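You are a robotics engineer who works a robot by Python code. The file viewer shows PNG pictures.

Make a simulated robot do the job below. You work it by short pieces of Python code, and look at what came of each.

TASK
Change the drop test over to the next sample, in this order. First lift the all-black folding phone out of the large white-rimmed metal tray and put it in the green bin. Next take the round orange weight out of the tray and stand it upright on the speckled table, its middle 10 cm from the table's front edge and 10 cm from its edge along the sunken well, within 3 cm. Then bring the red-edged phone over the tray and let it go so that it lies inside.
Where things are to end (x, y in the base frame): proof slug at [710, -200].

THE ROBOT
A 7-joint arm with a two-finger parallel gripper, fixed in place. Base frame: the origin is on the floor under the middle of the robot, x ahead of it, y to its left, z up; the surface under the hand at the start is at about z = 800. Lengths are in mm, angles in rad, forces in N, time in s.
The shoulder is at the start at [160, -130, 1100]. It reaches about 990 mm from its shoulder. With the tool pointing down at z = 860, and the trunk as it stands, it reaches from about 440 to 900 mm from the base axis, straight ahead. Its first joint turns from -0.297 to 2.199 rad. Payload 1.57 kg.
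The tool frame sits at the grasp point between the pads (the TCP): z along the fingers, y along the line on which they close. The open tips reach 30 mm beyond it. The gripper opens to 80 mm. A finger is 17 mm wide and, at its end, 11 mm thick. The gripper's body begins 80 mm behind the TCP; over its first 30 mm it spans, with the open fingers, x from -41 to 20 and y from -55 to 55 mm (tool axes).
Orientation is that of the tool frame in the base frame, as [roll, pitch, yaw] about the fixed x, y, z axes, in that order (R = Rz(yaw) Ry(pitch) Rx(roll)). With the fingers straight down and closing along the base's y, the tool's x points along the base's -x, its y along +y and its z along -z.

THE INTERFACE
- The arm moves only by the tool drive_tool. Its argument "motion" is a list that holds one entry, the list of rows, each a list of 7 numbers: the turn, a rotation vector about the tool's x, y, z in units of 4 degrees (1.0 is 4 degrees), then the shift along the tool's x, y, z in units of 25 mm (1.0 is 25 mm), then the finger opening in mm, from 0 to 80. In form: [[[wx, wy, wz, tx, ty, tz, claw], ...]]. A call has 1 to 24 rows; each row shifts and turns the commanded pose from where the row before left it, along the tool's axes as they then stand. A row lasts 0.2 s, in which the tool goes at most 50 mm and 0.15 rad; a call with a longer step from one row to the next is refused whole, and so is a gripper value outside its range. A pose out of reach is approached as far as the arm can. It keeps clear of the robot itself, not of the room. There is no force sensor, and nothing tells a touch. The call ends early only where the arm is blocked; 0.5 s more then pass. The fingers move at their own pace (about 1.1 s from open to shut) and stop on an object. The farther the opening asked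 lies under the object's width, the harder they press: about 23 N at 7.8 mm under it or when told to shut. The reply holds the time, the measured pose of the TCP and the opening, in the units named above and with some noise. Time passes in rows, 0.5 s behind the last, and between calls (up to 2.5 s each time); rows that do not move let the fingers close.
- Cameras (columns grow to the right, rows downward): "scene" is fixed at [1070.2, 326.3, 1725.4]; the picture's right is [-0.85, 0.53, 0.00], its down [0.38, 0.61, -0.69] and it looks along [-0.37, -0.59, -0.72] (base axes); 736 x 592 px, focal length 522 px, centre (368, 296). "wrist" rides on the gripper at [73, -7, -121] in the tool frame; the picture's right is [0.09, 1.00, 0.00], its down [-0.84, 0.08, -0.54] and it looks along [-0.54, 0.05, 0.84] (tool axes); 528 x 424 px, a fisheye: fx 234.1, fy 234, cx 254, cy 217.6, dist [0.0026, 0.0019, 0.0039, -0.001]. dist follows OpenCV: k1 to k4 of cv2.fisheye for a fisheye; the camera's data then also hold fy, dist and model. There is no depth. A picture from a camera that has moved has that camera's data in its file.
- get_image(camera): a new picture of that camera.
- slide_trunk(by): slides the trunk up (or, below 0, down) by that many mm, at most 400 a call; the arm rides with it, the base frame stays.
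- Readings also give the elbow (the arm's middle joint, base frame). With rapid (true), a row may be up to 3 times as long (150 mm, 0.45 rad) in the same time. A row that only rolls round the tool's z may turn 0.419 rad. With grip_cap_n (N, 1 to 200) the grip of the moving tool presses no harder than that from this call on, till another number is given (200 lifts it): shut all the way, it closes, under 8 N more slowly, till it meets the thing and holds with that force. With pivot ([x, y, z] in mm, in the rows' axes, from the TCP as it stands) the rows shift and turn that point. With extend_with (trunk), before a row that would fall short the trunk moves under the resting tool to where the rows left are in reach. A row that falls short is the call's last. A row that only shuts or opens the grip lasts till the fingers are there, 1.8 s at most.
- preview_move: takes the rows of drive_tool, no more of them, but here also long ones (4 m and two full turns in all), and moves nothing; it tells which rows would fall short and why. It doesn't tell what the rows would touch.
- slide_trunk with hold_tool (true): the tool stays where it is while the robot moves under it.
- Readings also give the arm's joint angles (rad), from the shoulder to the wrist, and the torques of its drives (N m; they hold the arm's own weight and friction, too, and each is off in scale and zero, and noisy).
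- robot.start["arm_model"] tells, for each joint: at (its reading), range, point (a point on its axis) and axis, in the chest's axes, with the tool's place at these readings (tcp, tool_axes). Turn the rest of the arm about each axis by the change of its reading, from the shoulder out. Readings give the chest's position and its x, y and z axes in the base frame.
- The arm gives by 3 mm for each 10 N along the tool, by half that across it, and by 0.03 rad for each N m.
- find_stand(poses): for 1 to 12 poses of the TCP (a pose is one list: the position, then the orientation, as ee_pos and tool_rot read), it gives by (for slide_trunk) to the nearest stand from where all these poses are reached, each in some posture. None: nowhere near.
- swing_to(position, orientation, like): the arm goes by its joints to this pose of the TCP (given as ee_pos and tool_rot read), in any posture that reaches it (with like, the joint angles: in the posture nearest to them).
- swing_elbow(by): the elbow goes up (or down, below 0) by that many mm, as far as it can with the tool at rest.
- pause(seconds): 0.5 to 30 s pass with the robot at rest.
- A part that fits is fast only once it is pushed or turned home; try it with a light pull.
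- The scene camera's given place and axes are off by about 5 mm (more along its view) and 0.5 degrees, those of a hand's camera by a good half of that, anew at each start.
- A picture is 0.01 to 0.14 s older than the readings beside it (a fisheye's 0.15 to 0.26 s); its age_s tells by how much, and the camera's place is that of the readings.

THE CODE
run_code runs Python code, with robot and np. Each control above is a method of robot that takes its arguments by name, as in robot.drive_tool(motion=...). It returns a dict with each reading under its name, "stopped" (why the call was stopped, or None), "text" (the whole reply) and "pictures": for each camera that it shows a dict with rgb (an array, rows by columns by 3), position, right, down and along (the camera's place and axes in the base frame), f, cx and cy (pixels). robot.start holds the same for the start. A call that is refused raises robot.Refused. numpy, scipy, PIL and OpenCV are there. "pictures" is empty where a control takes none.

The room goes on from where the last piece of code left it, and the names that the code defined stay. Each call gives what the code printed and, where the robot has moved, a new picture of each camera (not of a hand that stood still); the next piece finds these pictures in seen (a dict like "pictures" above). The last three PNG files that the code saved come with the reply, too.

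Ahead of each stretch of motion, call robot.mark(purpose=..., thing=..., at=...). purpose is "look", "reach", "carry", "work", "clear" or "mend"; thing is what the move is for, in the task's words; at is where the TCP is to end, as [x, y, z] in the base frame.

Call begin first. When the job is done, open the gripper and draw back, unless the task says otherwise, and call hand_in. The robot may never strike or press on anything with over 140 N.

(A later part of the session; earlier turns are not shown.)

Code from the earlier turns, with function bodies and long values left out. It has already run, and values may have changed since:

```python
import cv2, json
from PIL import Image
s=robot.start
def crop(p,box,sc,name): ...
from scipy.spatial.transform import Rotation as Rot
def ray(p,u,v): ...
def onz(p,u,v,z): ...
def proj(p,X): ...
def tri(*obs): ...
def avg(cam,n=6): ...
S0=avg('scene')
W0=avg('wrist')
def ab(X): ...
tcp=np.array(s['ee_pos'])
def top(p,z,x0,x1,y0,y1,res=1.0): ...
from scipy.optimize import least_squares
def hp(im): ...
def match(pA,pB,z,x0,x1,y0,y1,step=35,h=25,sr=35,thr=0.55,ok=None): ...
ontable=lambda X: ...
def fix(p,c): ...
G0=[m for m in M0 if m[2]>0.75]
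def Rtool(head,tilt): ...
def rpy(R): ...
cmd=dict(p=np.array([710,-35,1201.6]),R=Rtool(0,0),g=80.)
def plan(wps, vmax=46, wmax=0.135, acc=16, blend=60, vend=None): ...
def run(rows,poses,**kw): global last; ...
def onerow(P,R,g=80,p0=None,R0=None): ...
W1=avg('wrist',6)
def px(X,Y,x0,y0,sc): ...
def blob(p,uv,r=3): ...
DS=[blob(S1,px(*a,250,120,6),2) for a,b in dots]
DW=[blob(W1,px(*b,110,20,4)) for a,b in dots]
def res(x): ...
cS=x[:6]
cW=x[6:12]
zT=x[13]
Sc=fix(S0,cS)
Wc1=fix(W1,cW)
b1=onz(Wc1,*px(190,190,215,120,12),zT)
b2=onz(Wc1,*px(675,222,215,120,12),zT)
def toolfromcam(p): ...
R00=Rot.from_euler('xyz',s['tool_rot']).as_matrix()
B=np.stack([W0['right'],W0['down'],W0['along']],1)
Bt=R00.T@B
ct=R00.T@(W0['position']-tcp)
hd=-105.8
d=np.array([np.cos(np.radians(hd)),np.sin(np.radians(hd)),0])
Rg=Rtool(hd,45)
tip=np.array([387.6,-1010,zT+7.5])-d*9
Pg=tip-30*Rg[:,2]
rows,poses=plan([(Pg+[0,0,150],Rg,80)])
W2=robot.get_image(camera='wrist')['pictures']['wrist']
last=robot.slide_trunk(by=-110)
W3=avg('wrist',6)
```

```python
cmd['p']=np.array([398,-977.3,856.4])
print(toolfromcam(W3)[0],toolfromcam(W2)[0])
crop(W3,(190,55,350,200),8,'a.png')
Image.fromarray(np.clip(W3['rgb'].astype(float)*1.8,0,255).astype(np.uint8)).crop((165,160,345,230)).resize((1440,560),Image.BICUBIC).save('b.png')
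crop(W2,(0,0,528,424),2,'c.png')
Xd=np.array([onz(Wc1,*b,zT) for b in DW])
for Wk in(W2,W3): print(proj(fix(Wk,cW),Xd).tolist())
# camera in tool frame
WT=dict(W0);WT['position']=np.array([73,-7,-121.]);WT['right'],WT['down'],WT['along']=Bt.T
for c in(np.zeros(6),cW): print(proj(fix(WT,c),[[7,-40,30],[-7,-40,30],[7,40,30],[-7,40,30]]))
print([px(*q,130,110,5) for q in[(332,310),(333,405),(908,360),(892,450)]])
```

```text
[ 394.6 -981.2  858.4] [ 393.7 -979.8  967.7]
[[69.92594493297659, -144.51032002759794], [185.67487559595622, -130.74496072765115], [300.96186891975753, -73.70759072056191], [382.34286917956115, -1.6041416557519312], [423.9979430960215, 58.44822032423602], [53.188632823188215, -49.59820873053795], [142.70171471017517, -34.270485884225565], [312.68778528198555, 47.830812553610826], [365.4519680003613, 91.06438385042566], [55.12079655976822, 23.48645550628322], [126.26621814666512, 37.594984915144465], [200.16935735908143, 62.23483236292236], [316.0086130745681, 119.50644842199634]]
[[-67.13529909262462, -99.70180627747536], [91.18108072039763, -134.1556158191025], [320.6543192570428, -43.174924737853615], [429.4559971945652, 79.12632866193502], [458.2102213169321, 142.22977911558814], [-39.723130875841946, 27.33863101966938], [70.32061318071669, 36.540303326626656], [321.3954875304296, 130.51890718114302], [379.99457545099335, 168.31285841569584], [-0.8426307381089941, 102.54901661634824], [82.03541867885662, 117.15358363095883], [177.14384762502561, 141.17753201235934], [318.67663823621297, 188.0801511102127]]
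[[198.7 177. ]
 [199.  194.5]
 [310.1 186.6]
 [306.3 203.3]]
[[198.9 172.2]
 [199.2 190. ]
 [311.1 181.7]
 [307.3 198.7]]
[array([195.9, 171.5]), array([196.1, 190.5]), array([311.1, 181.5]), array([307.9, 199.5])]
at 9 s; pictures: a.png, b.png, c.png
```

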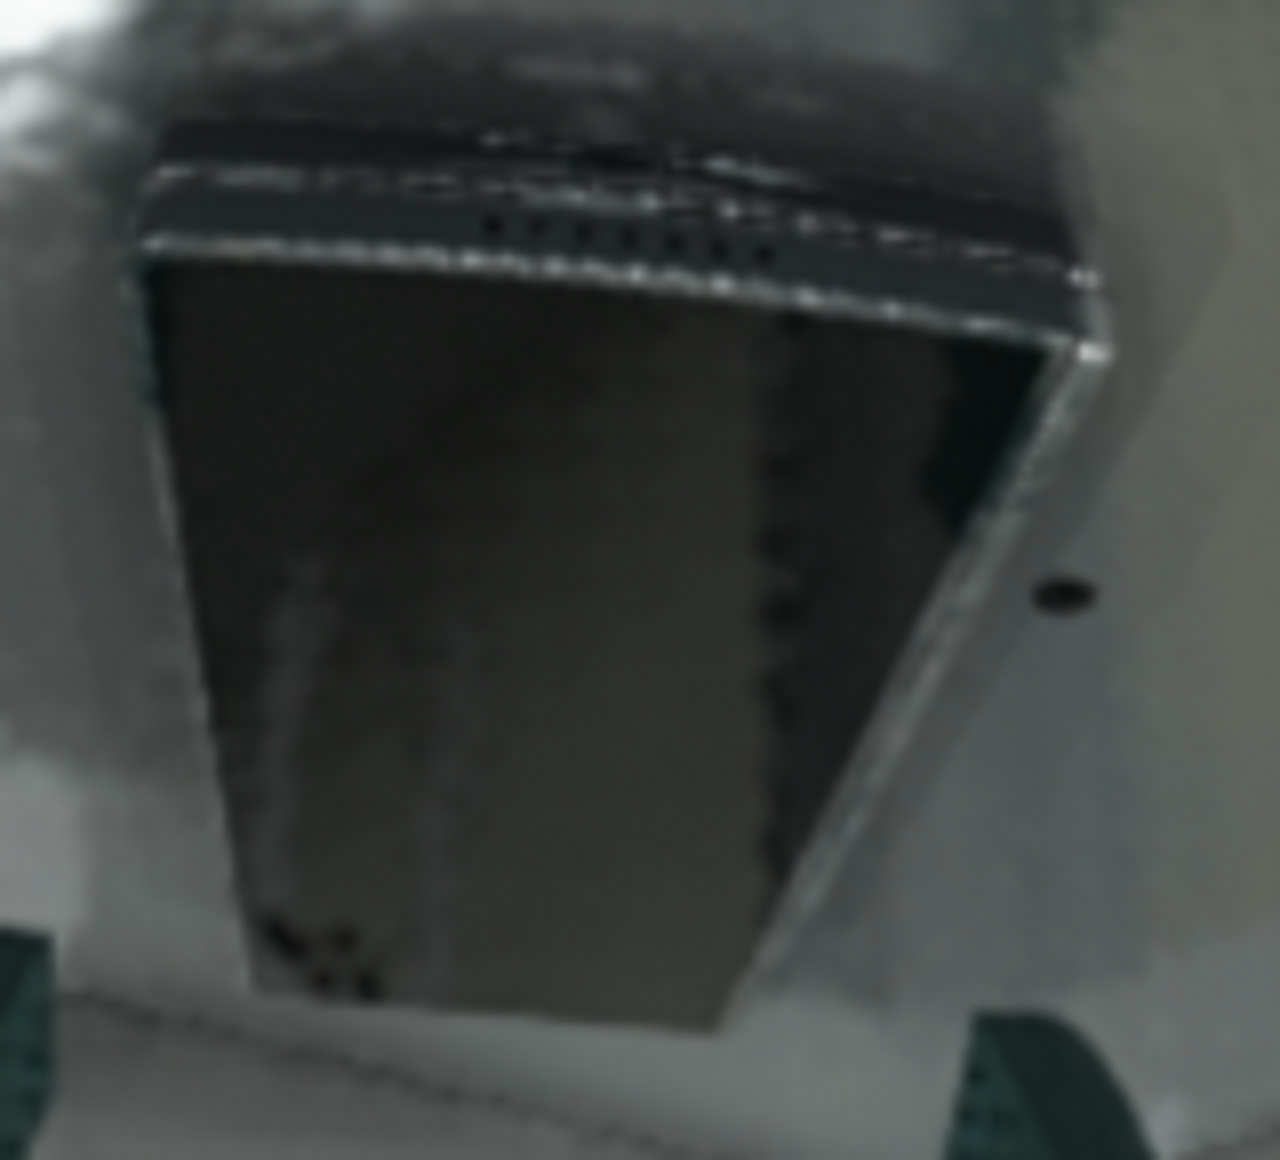

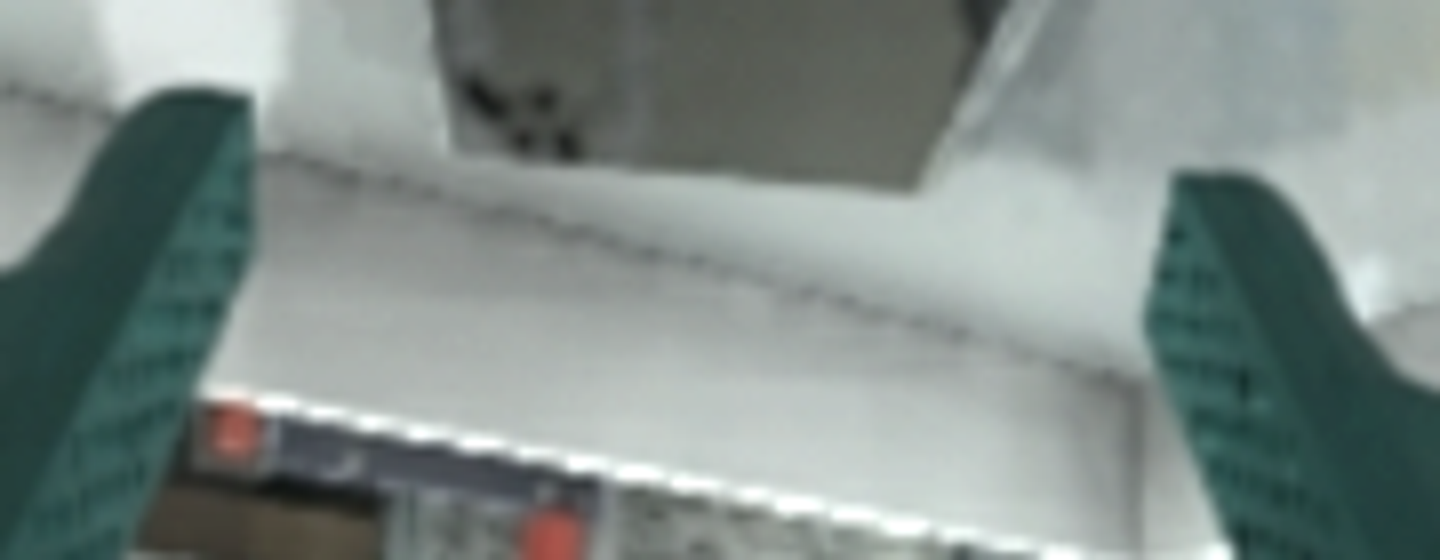

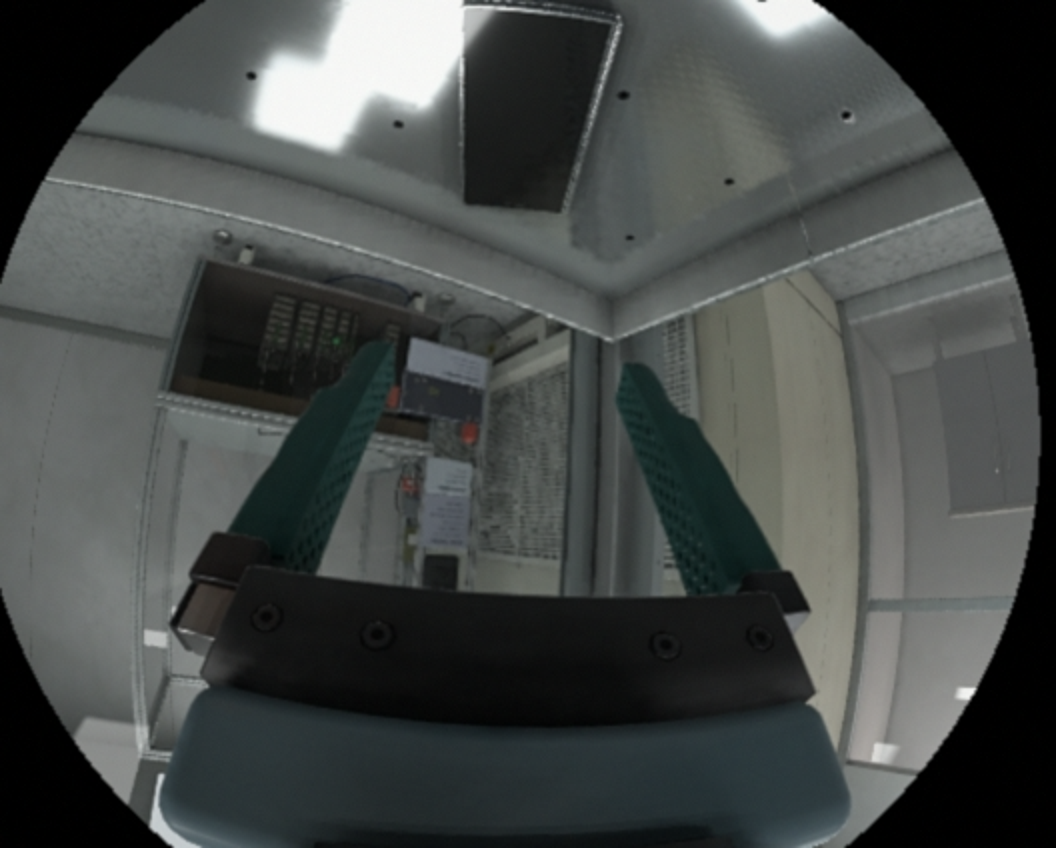

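```python
gi=[(0,0),(0,1),(0,2),(0,3),(0,4),(1,0),(1,1),(1,3),(2,3)[::1],(2,0),(2,1),(2,2),(2,4)];gi[8]=(1,4)
def grid(g): 
    a=np.radians(g[2]);e1=np.array([np.cos(a),np.sin(a)]);e2=np.array([e1[1],-e1[0]])
    return np.array([[*(g[:2]+g[3]*(j*e1+i*e2)),g[4]] for i,j in gi])
def obsdots(Wk,ids):
    g=cv2.GaussianBlur(cv2.cvtColor(Wk['rgb'],cv2.COLOR_RGB2GRAY).astype(np.float32),(0,0),1.);o={}
    for i in ids:
        u,v=np.round(proj(fix(Wk,cW),Xd[i])[0]).astype(int);w=g[v-4:v+5,u-4:u+5];a,b=np.unravel_index(w.argmin(),w.shape)
        uv=np.array([u+b-4.,v+a-4.]);o[i]=blob(Wk,uv,4)
    return o
O1=dict(enumerate(DW));O2=obsdots(W2,[4,7,8,10,11,12]);O3=obsdots(W3,[3,4,6,7,8,10,11]);print(O2,O3)
tipsuv=np.array([px(*q,165,160,8) for q in[(252,95),(258,255),(1174,175),(1145,315)]])
Ws=[W0,W1,W2,W3];Pc=[np.array([709,-35,1202.]),None,None,None]
def wcam(Wk,c,n):
    q=dict(Wk);q['position']=np.array(Wk['position'])+n[:3];Rn=Rot.from_rotvec(np.radians(n[3:])).as_matrix()
    for k in('right','down','along'): q[k]=Rn@Wk[k]
    return fix(q,c)
def res(x):
    Sx=fix(S0,x[:6]);z=x[12];g=x[13:18];w=x[18];n=x[19:].reshape(4,6);Wx=[wcam(Wk,x[6:12],nk) for Wk,nk in zip(Ws,n)];r=[];G=grid(g)
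    for m in G0: r+=list((onz(Sx,*m[3],z)-onz(Wx[0],*m[4],z))[:2]/0.5)
    r+=list(((proj(Sx,G)-DS)/0.3).ravel())
    for Wk,O in zip(Wx[1:],(O1,O2,O3)): r+=list(((proj(Wk,G[list(O)])-np.array(list(O.values())))/0.3).ravel())
    r+=list((proj(Sx,tcp+[0,-45.5,-30])[0]-[441.3,293.5])/1.5)+list((proj(Sx,tcp+[0,45.5,-30])[0]-[482,334.5])/1.5)
    r+=list(((proj(fix(WT,x[6:12]),[[w,-40,30],[-w,-40,30],[w,40,30],[-w,40,30]])-tipsuv)/0.8).ravel())
    r+=list(x[:3]/5)+list(x[3:6]/.5)+list(x[6:9]/2.7)+list(x[9:12]/.28)+[(z-800)/5]+list((n/[1.3,1.3,1.3,.15,.15,.15]).ravel())
    return np.array(r)
f=least_squares(res,np.r_[cS,cW,798,311,-748,-45,89.5,790,7,np.zeros(24)]);x=f.x
print(np.round(x,2).tolist(),f.cost,len(f.fun),np.round(f.fun[-49:-37],1))
cS=x[:6];cW=x[6:12];zT=x[17];zTab=x[12];nz=x[19:].reshape(4,6);Sc=fix(S0,cS);Wc,Wc1,Wc2,Wc3=[wcam(Wk,cW,nk) for Wk,nk in zip(Ws,nz)];WTc=fix(WT,cW)
def toolof(q):
    B=np.stack([q['right'],q['down'],q['along']],1);Bc=np.stack([WTc['right'],WTc['down'],WTc['along']],1);R=B@Bc.T
    return q['position']-R@WTc['position'],R
for q in(Wc,Wc1,Wc2,Wc3): print(toolof(q)[0])
P3,R3=toolof(Wc3);print(np.degrees(Rot.from_matrix(cmd['R'].T@R3).as_rotvec()))
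bt=[onz(Wc3,*px(*q,190,55,8),zT) for q in[(165,112),(1070,205)]];print(bt)
for h in (11,12.5,14):
    c=[onz(Wc3,*px(*q,190,55,8),zT+h) for q in[(135,245),(1112,352),(738,1030),(252,990)]]
    print(h,c,np.mean(c,0),[( (k-P3)@R3[:,1]).round(1) for k in c])
```

```text
{4: array([422.5,  57.1]), 7: array([311.2,  47.2]), 8: array([364.1,  90.4]), 10: array([125. ,  37.4]), 11: array([198.7,  61.8]), 12: array([314.5, 118.4])} {3: array([430.7,  76.7]), 4: array([459.7, 140.6]), 6: array([70., 33.]), 7: array([322.3, 128.9]), 8: array([380.9, 167.3]), 10: array([ 81. , 115.4]), 11: array([176.5, 139.5])}
[-9.08, -1.18, 3.08, -0.21, -0.48, 0.31, -0.66, 3.42, 3.98, 0.24, 0.42, -0.22, 800.08, 309.02, -749.91, -44.14, 89.37, 787.1, 7.42, -0.83, -0.44, 1.35, 0.26, -0.25, -0.23, 1.61, -0.81, -0.89, 0.15, 0.38, -0.21, 0.89, 0.92, 1.58, 0.41, 0.04, 0.16, -1.8, 0.27, -1.8, -0.03, -0.0, 0.31] 272.69780801851607 197 [-0.3 -0.1 -0.4 -0.3  1.2 -0.1  0.5 -1.1 -0.6  0.5 -1.4  1.5]
[ 707.3  -34.7 1204.6]
[ 448.8 -804.7 1001.7]
[ 396.2 -976.4  967.6]
[ 394.8 -978.8  855.9]
[-0.1 -0.2 -0.2]
[array([ 374.1, -932.6,  787.1]), array([ 437. , -948.8,  787.1])]
11 [array([ 372.8, -935.4,  798.1]), array([ 439.2, -953.1,  798.1]), array([  400. , -1088.5,   798.1]), array([  335.4, -1072.1,   798.1])] [  386.8 -1012.3   798.1] [np.float64(-32.8), np.float64(35.9), np.float64(34.6), np.float64(-32.0)]
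12.5 [array([ 373.6, -934.1,  799.6]), array([ 438.9, -951.5,  799.6]), array([  400.4, -1084.7,   799.6]), array([  336.8, -1068.5,   799.6])] [  387.4 -1009.7   799.6] [np.float64(-32.4), np.float64(35.2), np.float64(34.0), np.float64(-31.6)]
14 [array([ 374.4, -932.7,  801.1]), array([ 438.7, -949.8,  801.1]), array([  400.7, -1080.9,   801.1]), array([  338.2, -1064.9,   801.1])] [  388.  -1007.1   801.1] [np.float64(-32.0), np.float64(34.5), np.float64(33.3), np.float64(-31.2)]
at 9 s; pictures: none, as the robot has not moved
```

```python
def res(x):
    Sx=fix(S0,x[:6]);z=x[12];w=x[14];n=x[15:39].reshape(4,6);Wx=[wcam(Wk,x[6:12],nk) for Wk,nk in zip(Ws,n)];r=[];G=np.c_[x[39:].reshape(13,2),np.full(13,x[13])]
    for m in G0: r+=list((onz(Sx,*m[3],z)-onz(Wx[0],*m[4],z))[:2]/0.5)
    r+=list(((proj(Sx,G)-DS)/0.3).ravel())
    for Wk,O in zip(Wx[1:],(O1,O2,O3)): r+=list(((proj(Wk,G[list(O)])-np.array(list(O.values())))/0.3).ravel())
    r+=list((proj(Sx,tcp+[0,-45.5,-30])[0]-[441.3,293.5])/1.5)+list((proj(Sx,tcp+[0,45.5,-30])[0]-[482,334.5])/1.5)
    r+=list(((proj(fix(WT,x[6:12]),[[w,-40,30],[-w,-40,30],[w,40,30],[-w,40,30]])-tipsuv)/0.8).ravel())
    r+=list(x[:3]/5)+list(x[3:6]/.5)+list(x[6:9]/2.7)+list(x[9:12]/.28)+[(z-800)/5]+list((n/[1.3,1.3,1.3,.15,.15,.15]).ravel())
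    return np.array(r)
f=least_squares(res,np.r_[cS,cW,798,790,7,np.zeros(24),Xd[:,:2].ravel()]);x=f.x
print(np.round(x[:39],2).tolist(),f.cost,len(f.fun),np.round(f.fun[2*len(G0):],1))
cS=x[:6];cW=x[6:12];zT=x[13];zTab=x[12];nz=x[15:39].reshape(4,6);Sc=fix(S0,cS);Wc,Wc1,Wc2,Wc3=[wcam(Wk,cW,nk) for Wk,nk in zip(Ws,nz)];WTc=fix(WT,cW)
Xd=np.c_[x[39:].reshape(13,2),np.full(13,zT)]
for q in(Wc,Wc1,Wc2,Wc3): print(toolof(q)[0])
P3,R3=toolof(Wc3);print(np.degrees(Rot.from_matrix(cmd['R'].T@R3).as_rotvec()))
bt=[onz(Wc3,*px(*q,190,55,8),zT) for q in[(165,112),(1070,205)]];print(bt)
for h in (11,12.5,14):
    c=[onz(Wc3,*px(*q,190,55,8),zT+h) for q in[(135,245),(1112,352),(738,1030),(252,990)]]
    print(h,c,np.mean(c,0),[float( (k-P3)@R3[:,1])for k in c])
print('tip low corner over floor',(P3+R3@[7.4,0,30])[2]-zT)
```

```text
[-6.21, -3.35, 0.31, -0.29, -0.7, 0.63, -0.28, 2.56, 4.15, -0.06, 0.21, 0.18, 797.55, 788.27, 7.42, 0.04, -0.79, 1.07, -0.0, -0.07, 0.02, 0.05, 0.6, -0.29, 0.04, 0.01, -0.04, 0.93, 0.69, -0.17, 0.03, -0.08, 0.05, -0.81, -0.57, -0.64, 0.04, 0.02, 0.03] 16.3995332133925 197 [-0.6 -1.3 -0.2  0.4  0.1 -0.7 -0.4  0.4  0.  -0.5  0.4  0.2 -0.4  0.2
 -0.1  0.7 -0.1  0.7  0.2  0.2  0.6  0.1  0.  -0.6  0.2 -0.5 -0.2 -0.4
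 -0.1  0.1  0.1 -0.2 -0.3  0.1  0.1 -0.4  0.2  0.1  0.5 -0.1  0.3  0.4
  0.2  0.3  0.1  0.1 -0.2  0.2 -0.3  0.  -0.5 -0.4  0.1  0.2 -0.2  0.
 -0.  -0.2  0.1  0.  -0.2 -0.3  0.5  0.2  0.  -0.  -0.1 -0.1 -0.3  0.2
 -0.1 -0.1 -0.2  0.1  0.2 -0.2  0.3  0.1 -0.3  0.2 -0.5 -0.3  1.   0.4
  0.6 -0.7 -0.4 -0.1 -1.   0.9 -1.2 -0.7  0.1 -0.6 -1.4  1.3 -0.1  0.9
  1.5 -0.2  0.8  0.6 -0.5  0.  -0.6  0.8 -0.  -0.5  0.1  0.   0.5 -0.2
  0.3  0.1 -0.3  0.7  0.5 -0.1  0.2 -0.6  0.3 -0.6 -0.4 -0.5  0.3  0.1
  0.2]
[ 707.8  -35.3 1204. ]
[ 448.1 -803.5 1002.4]
[ 396.  -976.8  966.7]
[ 395.1 -979.5  856.9]
[ 0.2 -0.1 -0. ]
[array([ 375.3, -933. ,  788.3]), array([ 437.7, -950.1,  788.3])]
11 [array([ 374.1, -935.8,  799.3]), array([ 439.8, -954.4,  799.3]), array([  399.3, -1090.4,   799.3]), array([  335. , -1072.4,   799.3])] [  387.1 -1013.2   799.3] [-32.116527989149596, 36.26119489489309, 34.5870025516695, -32.174939167307805]
12.5 [array([ 374.9, -934.4,  800.8]), array([ 439.6, -952.7,  800.8]), array([  399.7, -1086.6,   800.8]), array([  336.5, -1068.8,   800.8])] [  387.7 -1010.6   800.8] [-31.70882693486566, 35.56499844843998, 33.91783445107939, -31.7662951165205]
14 [array([ 375.7, -933. ,  802.3]), array([ 439.4, -951. ,  802.3]), array([  400.1, -1082.7,   802.3]), array([  337.9, -1065.2,   802.3])] [  388.3 -1008.    802.3] [-31.30112588058167, 34.868802001986815, 33.24866635048932, -31.35765106573325]
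tip low corner over floor 42.231445935314014
at 9 s; pictures: none, as the robot has not moved
```

```python
Pg=cmd['p']+Rg[:,1]*1.5+d*3+[0,0,-40]
rows,poses=plan([(Pg,Rg,80)],vmax=14,acc=6);print(len(rows),robot.preview_move(motion=[rows])['text'])
robot.mark(purpose='reach',thing='all-black folding phone',at=Pg.round().tolist())
def hold(g,n=1): return [[0,0,0,0,0,0,float(g)]]*n,[(cmd['p'],cmd['R'],float(g))]*n
rows+=[[0,0,0,0,0,0,80.],[0,0,0,0,0,0,52.]];poses+=[(Pg,Rg,80.),(Pg,Rg,52.)]
run(rows,poses)
W4=avg('wrist',3);crop(W4,(130,80,390,290),5,'a.png')
```

```text
5 every row is in reach
t 10.9 pos [397.9, -980.7, 817.3] err [-0.7 -0.1  0.9] rot err deg [0.2 0.1 0.1] grip 67.6
q [1.051, 1.361, -0.55, 0.564, -0.026, 0.663, 0.852] tau [1.78, -30.58, -3.26, -7.23, -0.11, -0.25, -0.12] elbow [340.6, -487.3, 1042.1] chest [160.1, -1.5, 991.0]
at 11 s; pictures: scene, wrist, a.png
```

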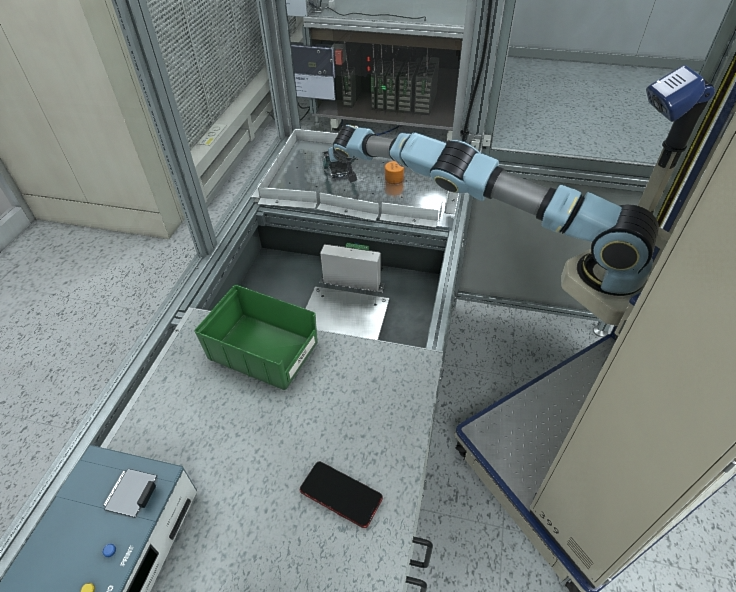

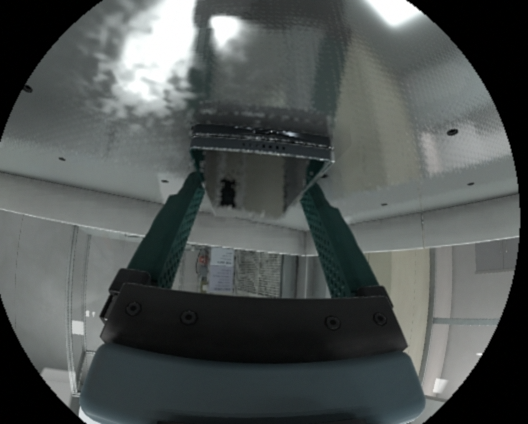

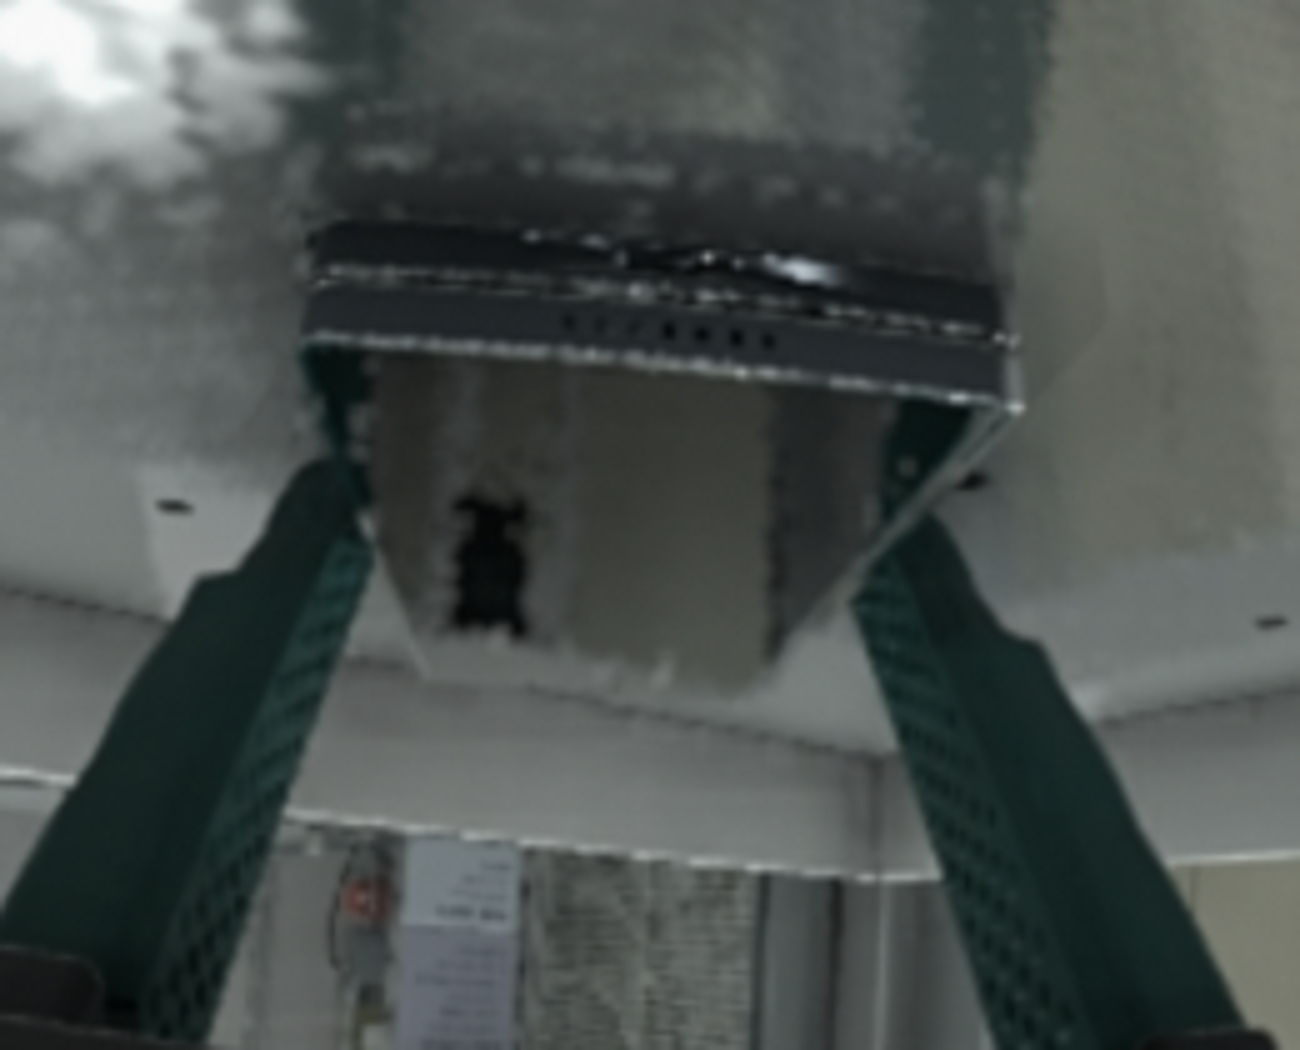

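```python
ub=np.array([np.cos(np.radians(-56.5)),np.sin(np.radians(-56.5)),0]);Bf=np.array([855,-341.5,0])
robot.mark(purpose='carry',thing='all-black folding phone',at=[901,-412,833])
rows,poses=plan([(Pg+[0,0,30]-d*4,Rg,52),(Pg+[0,0,90]-d*40,Rg,52)],vmax=30,acc=10,blend=20);print(len(rows),robot.preview_move(motion=[rows])['text'])
run(rows,poses)
W5=avg('wrist',3);crop(W5,(130,80,390,290),5,'a.png')
```

```text
6 every row is in reach
t 12.6 pos [409.4, -942.2, 906.6] err [-0.1 -0.1  0.2] rot err deg [ 0.2  0.1 -0.1] grip 52.0
q [0.941, 1.122, -0.565, 0.85, -0.044, 0.637, 0.822] tau [1.2, -30.41, -4.55, -8.84, -0.15, -0.55, -0.08] elbow [363.7, -447.3, 1136.7] chest [160.1, -1.6, 991.0]
at 13 s; pictures: scene, wrist, a.png
```

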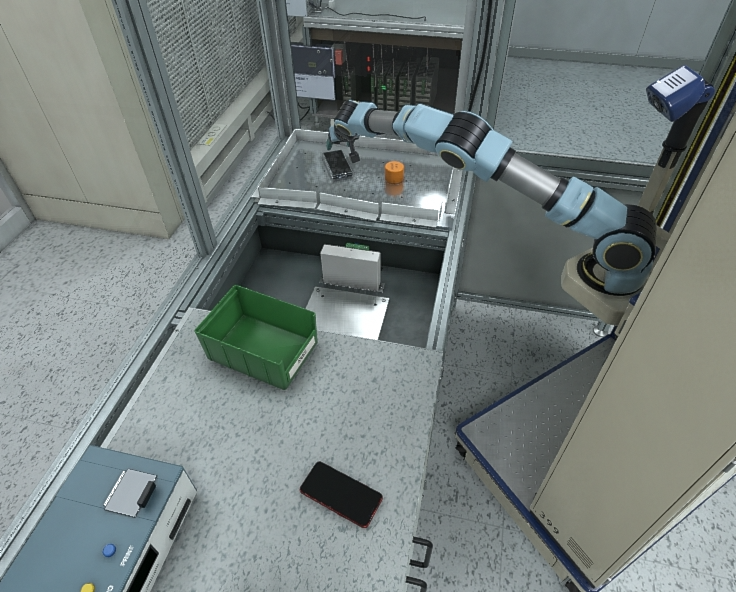

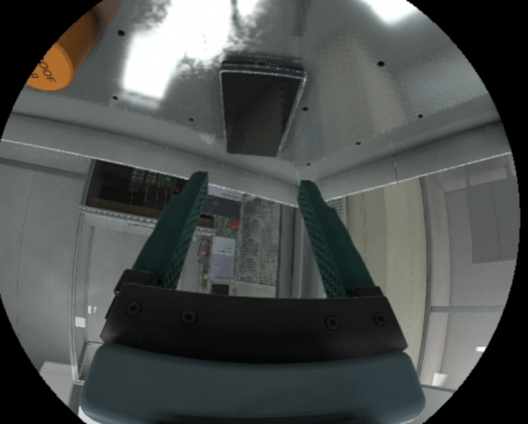

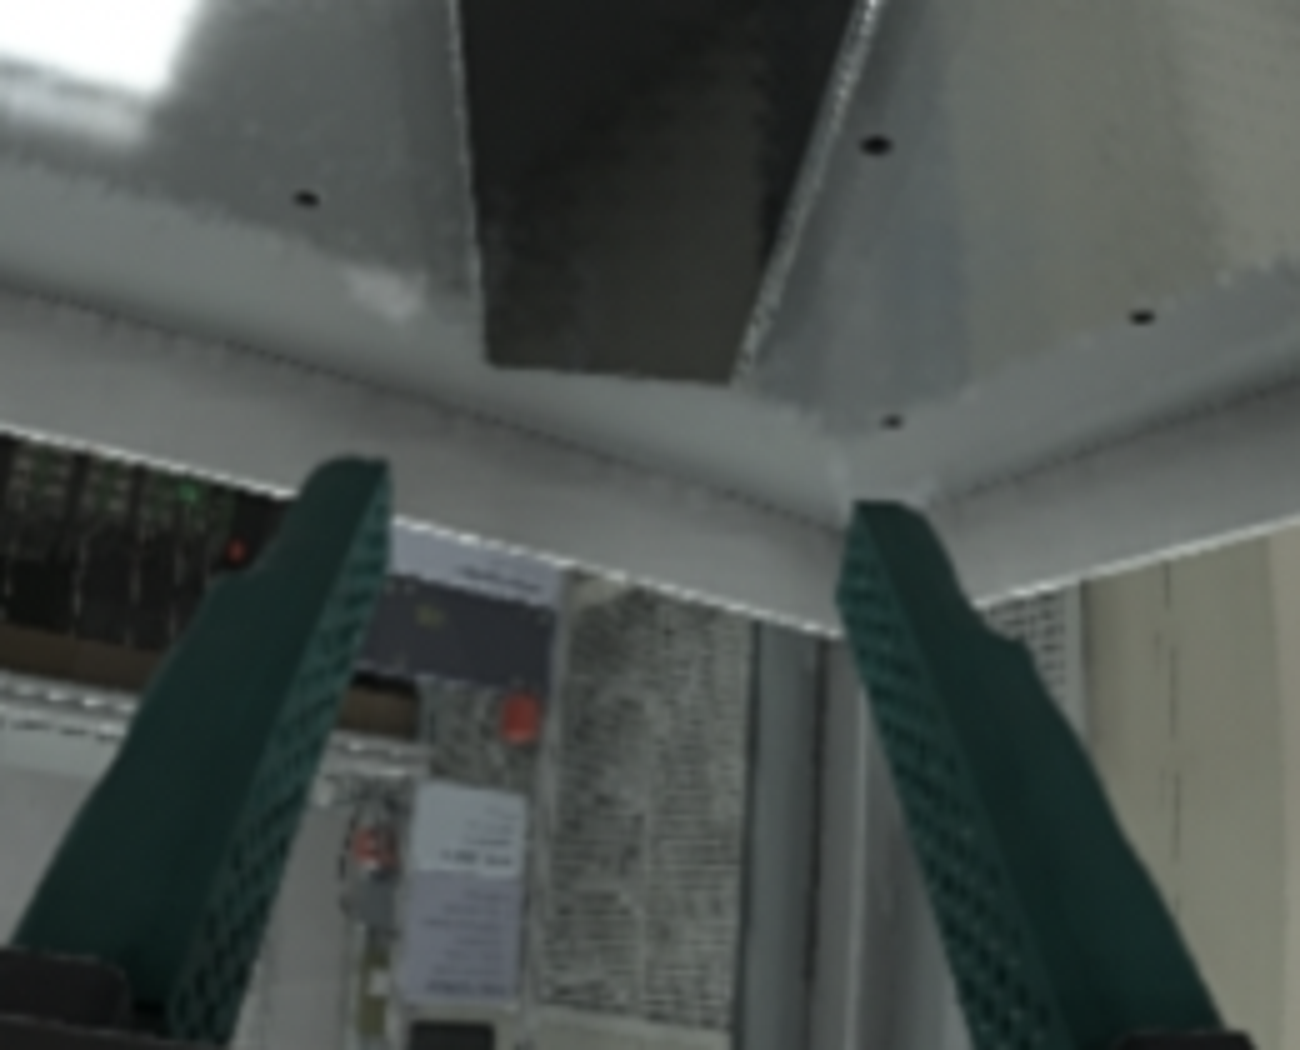

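```python
def locate(Wk,ids,verbose=True):
    O=obsdots(Wk,ids)
    g=least_squares(lambda n:np.r_[((proj(wcam(Wk,cW,n),Xd[list(O)])-np.array(list(O.values())))/0.3).ravel(),n/[1.3,1.3,1.3,.15,.15,.15]],np.zeros(6))
    if verbose: print('locate',np.round(g.x,2).tolist(),'cost',round(g.cost,1))
    return wcam(Wk,cW,g.x)
Wc4=locate(W4,[3,6,8,10,11]);P4,R4=toolof(Wc4);print(P4,'corner over floor',(P4+R4@[7.4,0,30])[2]-zT,(P4+R4@[-7.4,0,30])[2]-zT)
Wc5=locate(W5,[3,4,6,7,8,10,11,12]);P5,R5=toolof(Wc5);print(P5)
print('W4 phone',[onz(Wc4,*px(*q,130,80,5),zT) for q in[(320,225),(1000,288)]],[onz(Wc4,*px(*q,130,80,5),zT+12.5) for q in[(300,340),(1022,408),(428,675)]])
print('heights',tri((Wc4,*px(1018,406,130,80,5)),(Wc3,*px(1100,352,190,55,8))),tri((Wc4,*px(668,332,130,80,5)),(Wc3,*px(628,238,190,55,8))))
crop(W5,(200,45,330,170),9,'a.png')
Image.fromarray(np.clip(W4['rgb'].astype(float)*1.8,0,255).astype(np.uint8)).crop((170,115,350,225)).resize((1440,880),Image.BICUBIC).save('b.png')
Image.fromarray(np.clip(W5['rgb'].astype(float)*2.2,0,255).astype(np.uint8)).crop((120,160,380,310)).resize((1560,900),Image.BICUBIC).save('c.png')
```

```text
locate [-1.11, -2.5, -0.73, 0.06, 0.01, 0.03] cost 4.2
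[ 396.9 -981.9  816.5] corner over floor 1.8494737541523136 12.33092173223622
locate [-0.77, -2.13, -1.3, -0.11, 0.03, 0.04] cost 3.7
[ 407.6 -943.6  906.2]
W4 phone [array([ 375.5, -935.2,  788.3]), array([ 439.4, -952.9,  788.3])] [array([ 375.4, -935.9,  800.8]), array([ 440.8, -954.7,  800.8]), array([  337. , -1069.4,   800.8])]
heights (array([ 439.2, -950.4,  802.8]), [0.7, 0.7]) (array([ 408. , -940.6,  800. ]), [0.7, 0.7])
at 13 s; pictures: a.png, b.png, c.png
```

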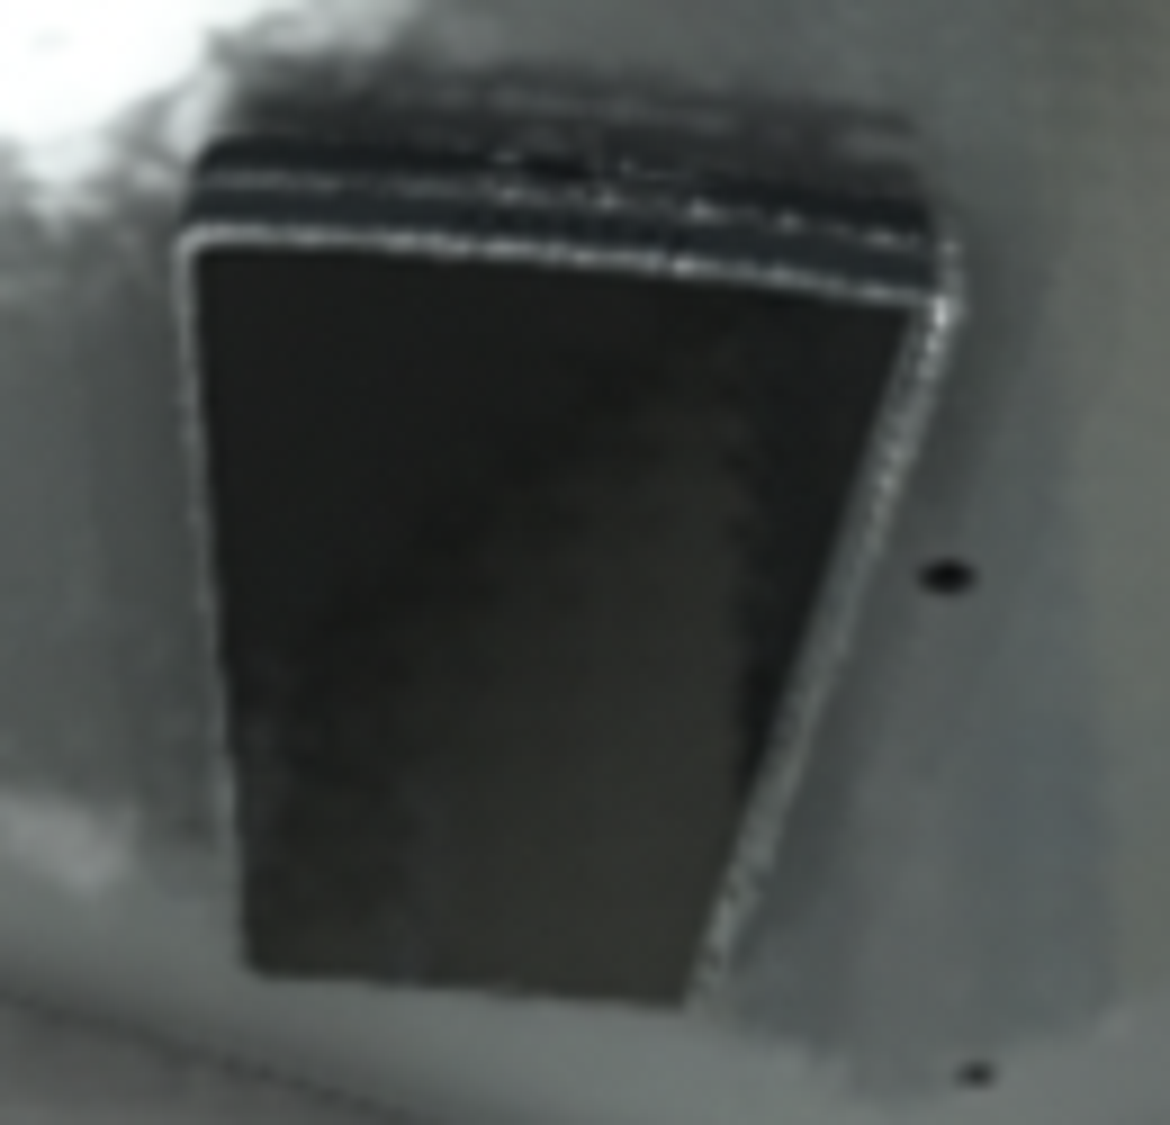

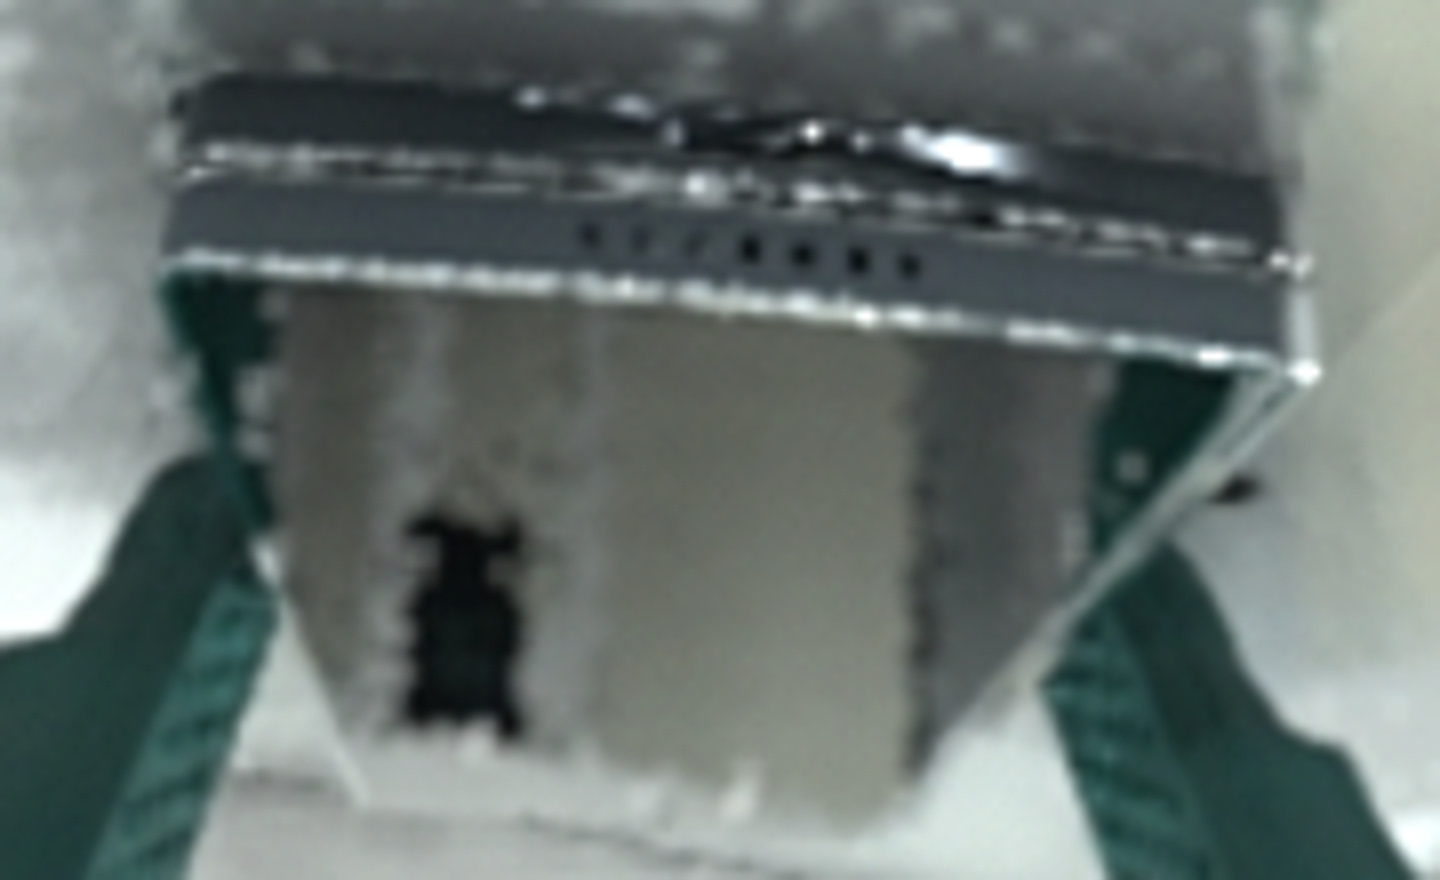

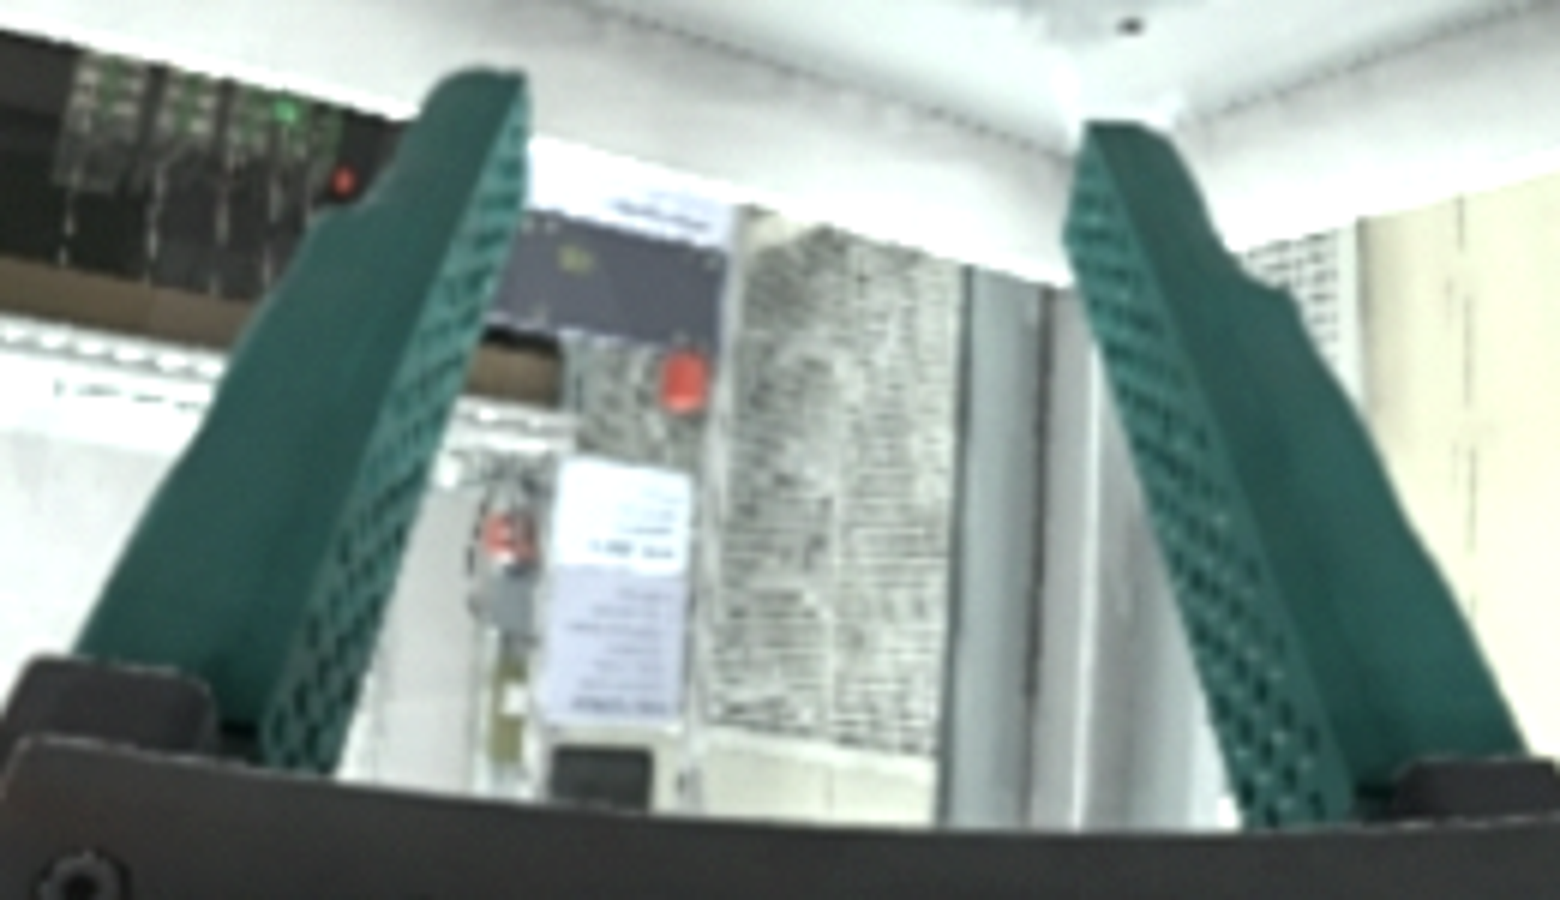

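```python
print([onz(Wc5,*px(*q,200,45,9),zT) for q in[(215,137),(925,195)]])
for h in (12.5,14.5):
    c=[onz(Wc5,*px(*q,200,45,9),zT+h) for q in[(175,232),(958,305),(712,1010),(232,972)]]
    print(h,c,np.mean(c,0),np.linalg.norm(c[0]-c[1]),np.linalg.norm(c[2]-c[3]),np.linalg.norm(c[0]-c[3]),np.degrees(np.arctan2(*(c[3]+c[2]-c[1]-c[0])[1::-1])))
Image.fromarray(np.hstack([top(Wc3,zT+14,320,460,-1100,-910,0.3),top(Wc5,zT+14,320,460,-1100,-910,0.3)])).save('a.png')
print(last['text'])
```

```text
[array([ 378.3, -929.8,  788.3]), array([ 439.1, -945.2,  788.3])]
12.5 [array([ 376.4, -930.2,  800.8]), array([ 441.2, -947.7,  800.8]), array([  404. , -1083.3,   800.8]), array([  337.6, -1065.4,   800.8])] [  389.8 -1006.6   800.8] 67.13286779507894 68.72975585695742 140.73129304643118 -105.66399723355337
14.5 [array([ 377.3, -928.5,  802.8]), array([ 441.2, -945.8,  802.8]), array([  404.5, -1079.5,   802.8]), array([  339.1, -1061.9,   802.8])] [  390.5 -1003.9   802.8] 66.17693228553989 67.7510815303047 138.72735600716925 -105.66399723355337
t: 12.6
ee_pos: [409.4, -942.2, 906.6]
tool_rot: [-3.137, 0.784, 1.297]
grip_width: 52.0
joint angles: [0.941, 1.122, -0.565, 0.85, -0.044, 0.637, 0.822]
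joint torques: [1.2, -30.41, -4.55, -8.84, -0.15, -0.55, -0.08]
elbow: [363.7, -447.3, 1136.7]
joints allow a turn about the tool's z of: [2.618, -4.189]
trunk travel left (down, up): [-565.0, 225.0]
chest position: [160.1, -1.6, 991.0]
chest axes: [[1.0, 0.0, -0.0004], [0.0, 1.0, 0.0007], [0.0004, -0.0007, 1.0]]
at 13 s; pictures: a.png
```

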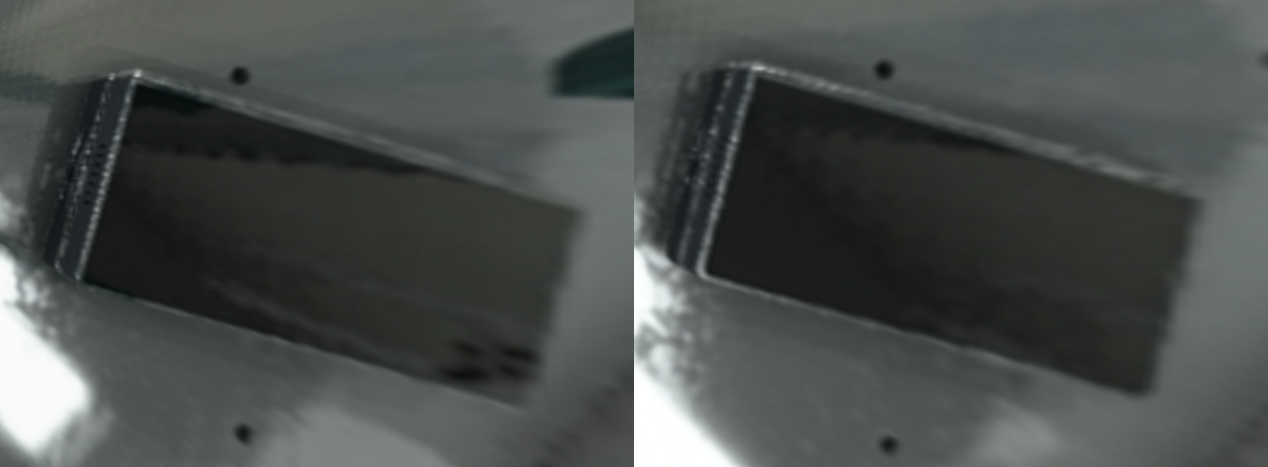

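```python
print(W5['age_s'],seen['wrist']['age_s'])
r=robot.pause(seconds=0.5);print(r['text'])
W6=avg('wrist',3);print(W6['age_s'])
Image.fromarray(np.vstack([w['rgb'][150:330,80:430] for w in(W3,W4,W5,W6)])).resize((700,1440),Image.BICUBIC).save('a.png')
```

```text
0.195 0.195
t: 13.1
ee_pos: [409.3, -942.3, 906.3]
tool_rot: [-3.137, 0.784, 1.297]
grip_width: 52.0
joint angles: [0.942, 1.122, -0.567, 0.85, -0.044, 0.637, 0.824]
joint torques: [1.05, -30.5, -4.08, -8.63, -0.13, -0.62, -0.13]
elbow: [363.7, -447.3, 1136.7]
trunk travel left (down, up): [-565.0, 225.0]
chest position: [160.1, -1.6, 991.0]
chest axes: [[1.0, 0.0001, -0.0004], [-0.0001, 1.0, 0.0007], [0.0004, -0.0007, 1.0]]
0.17
at 13 s; pictures: scene, wrist, a.png
```

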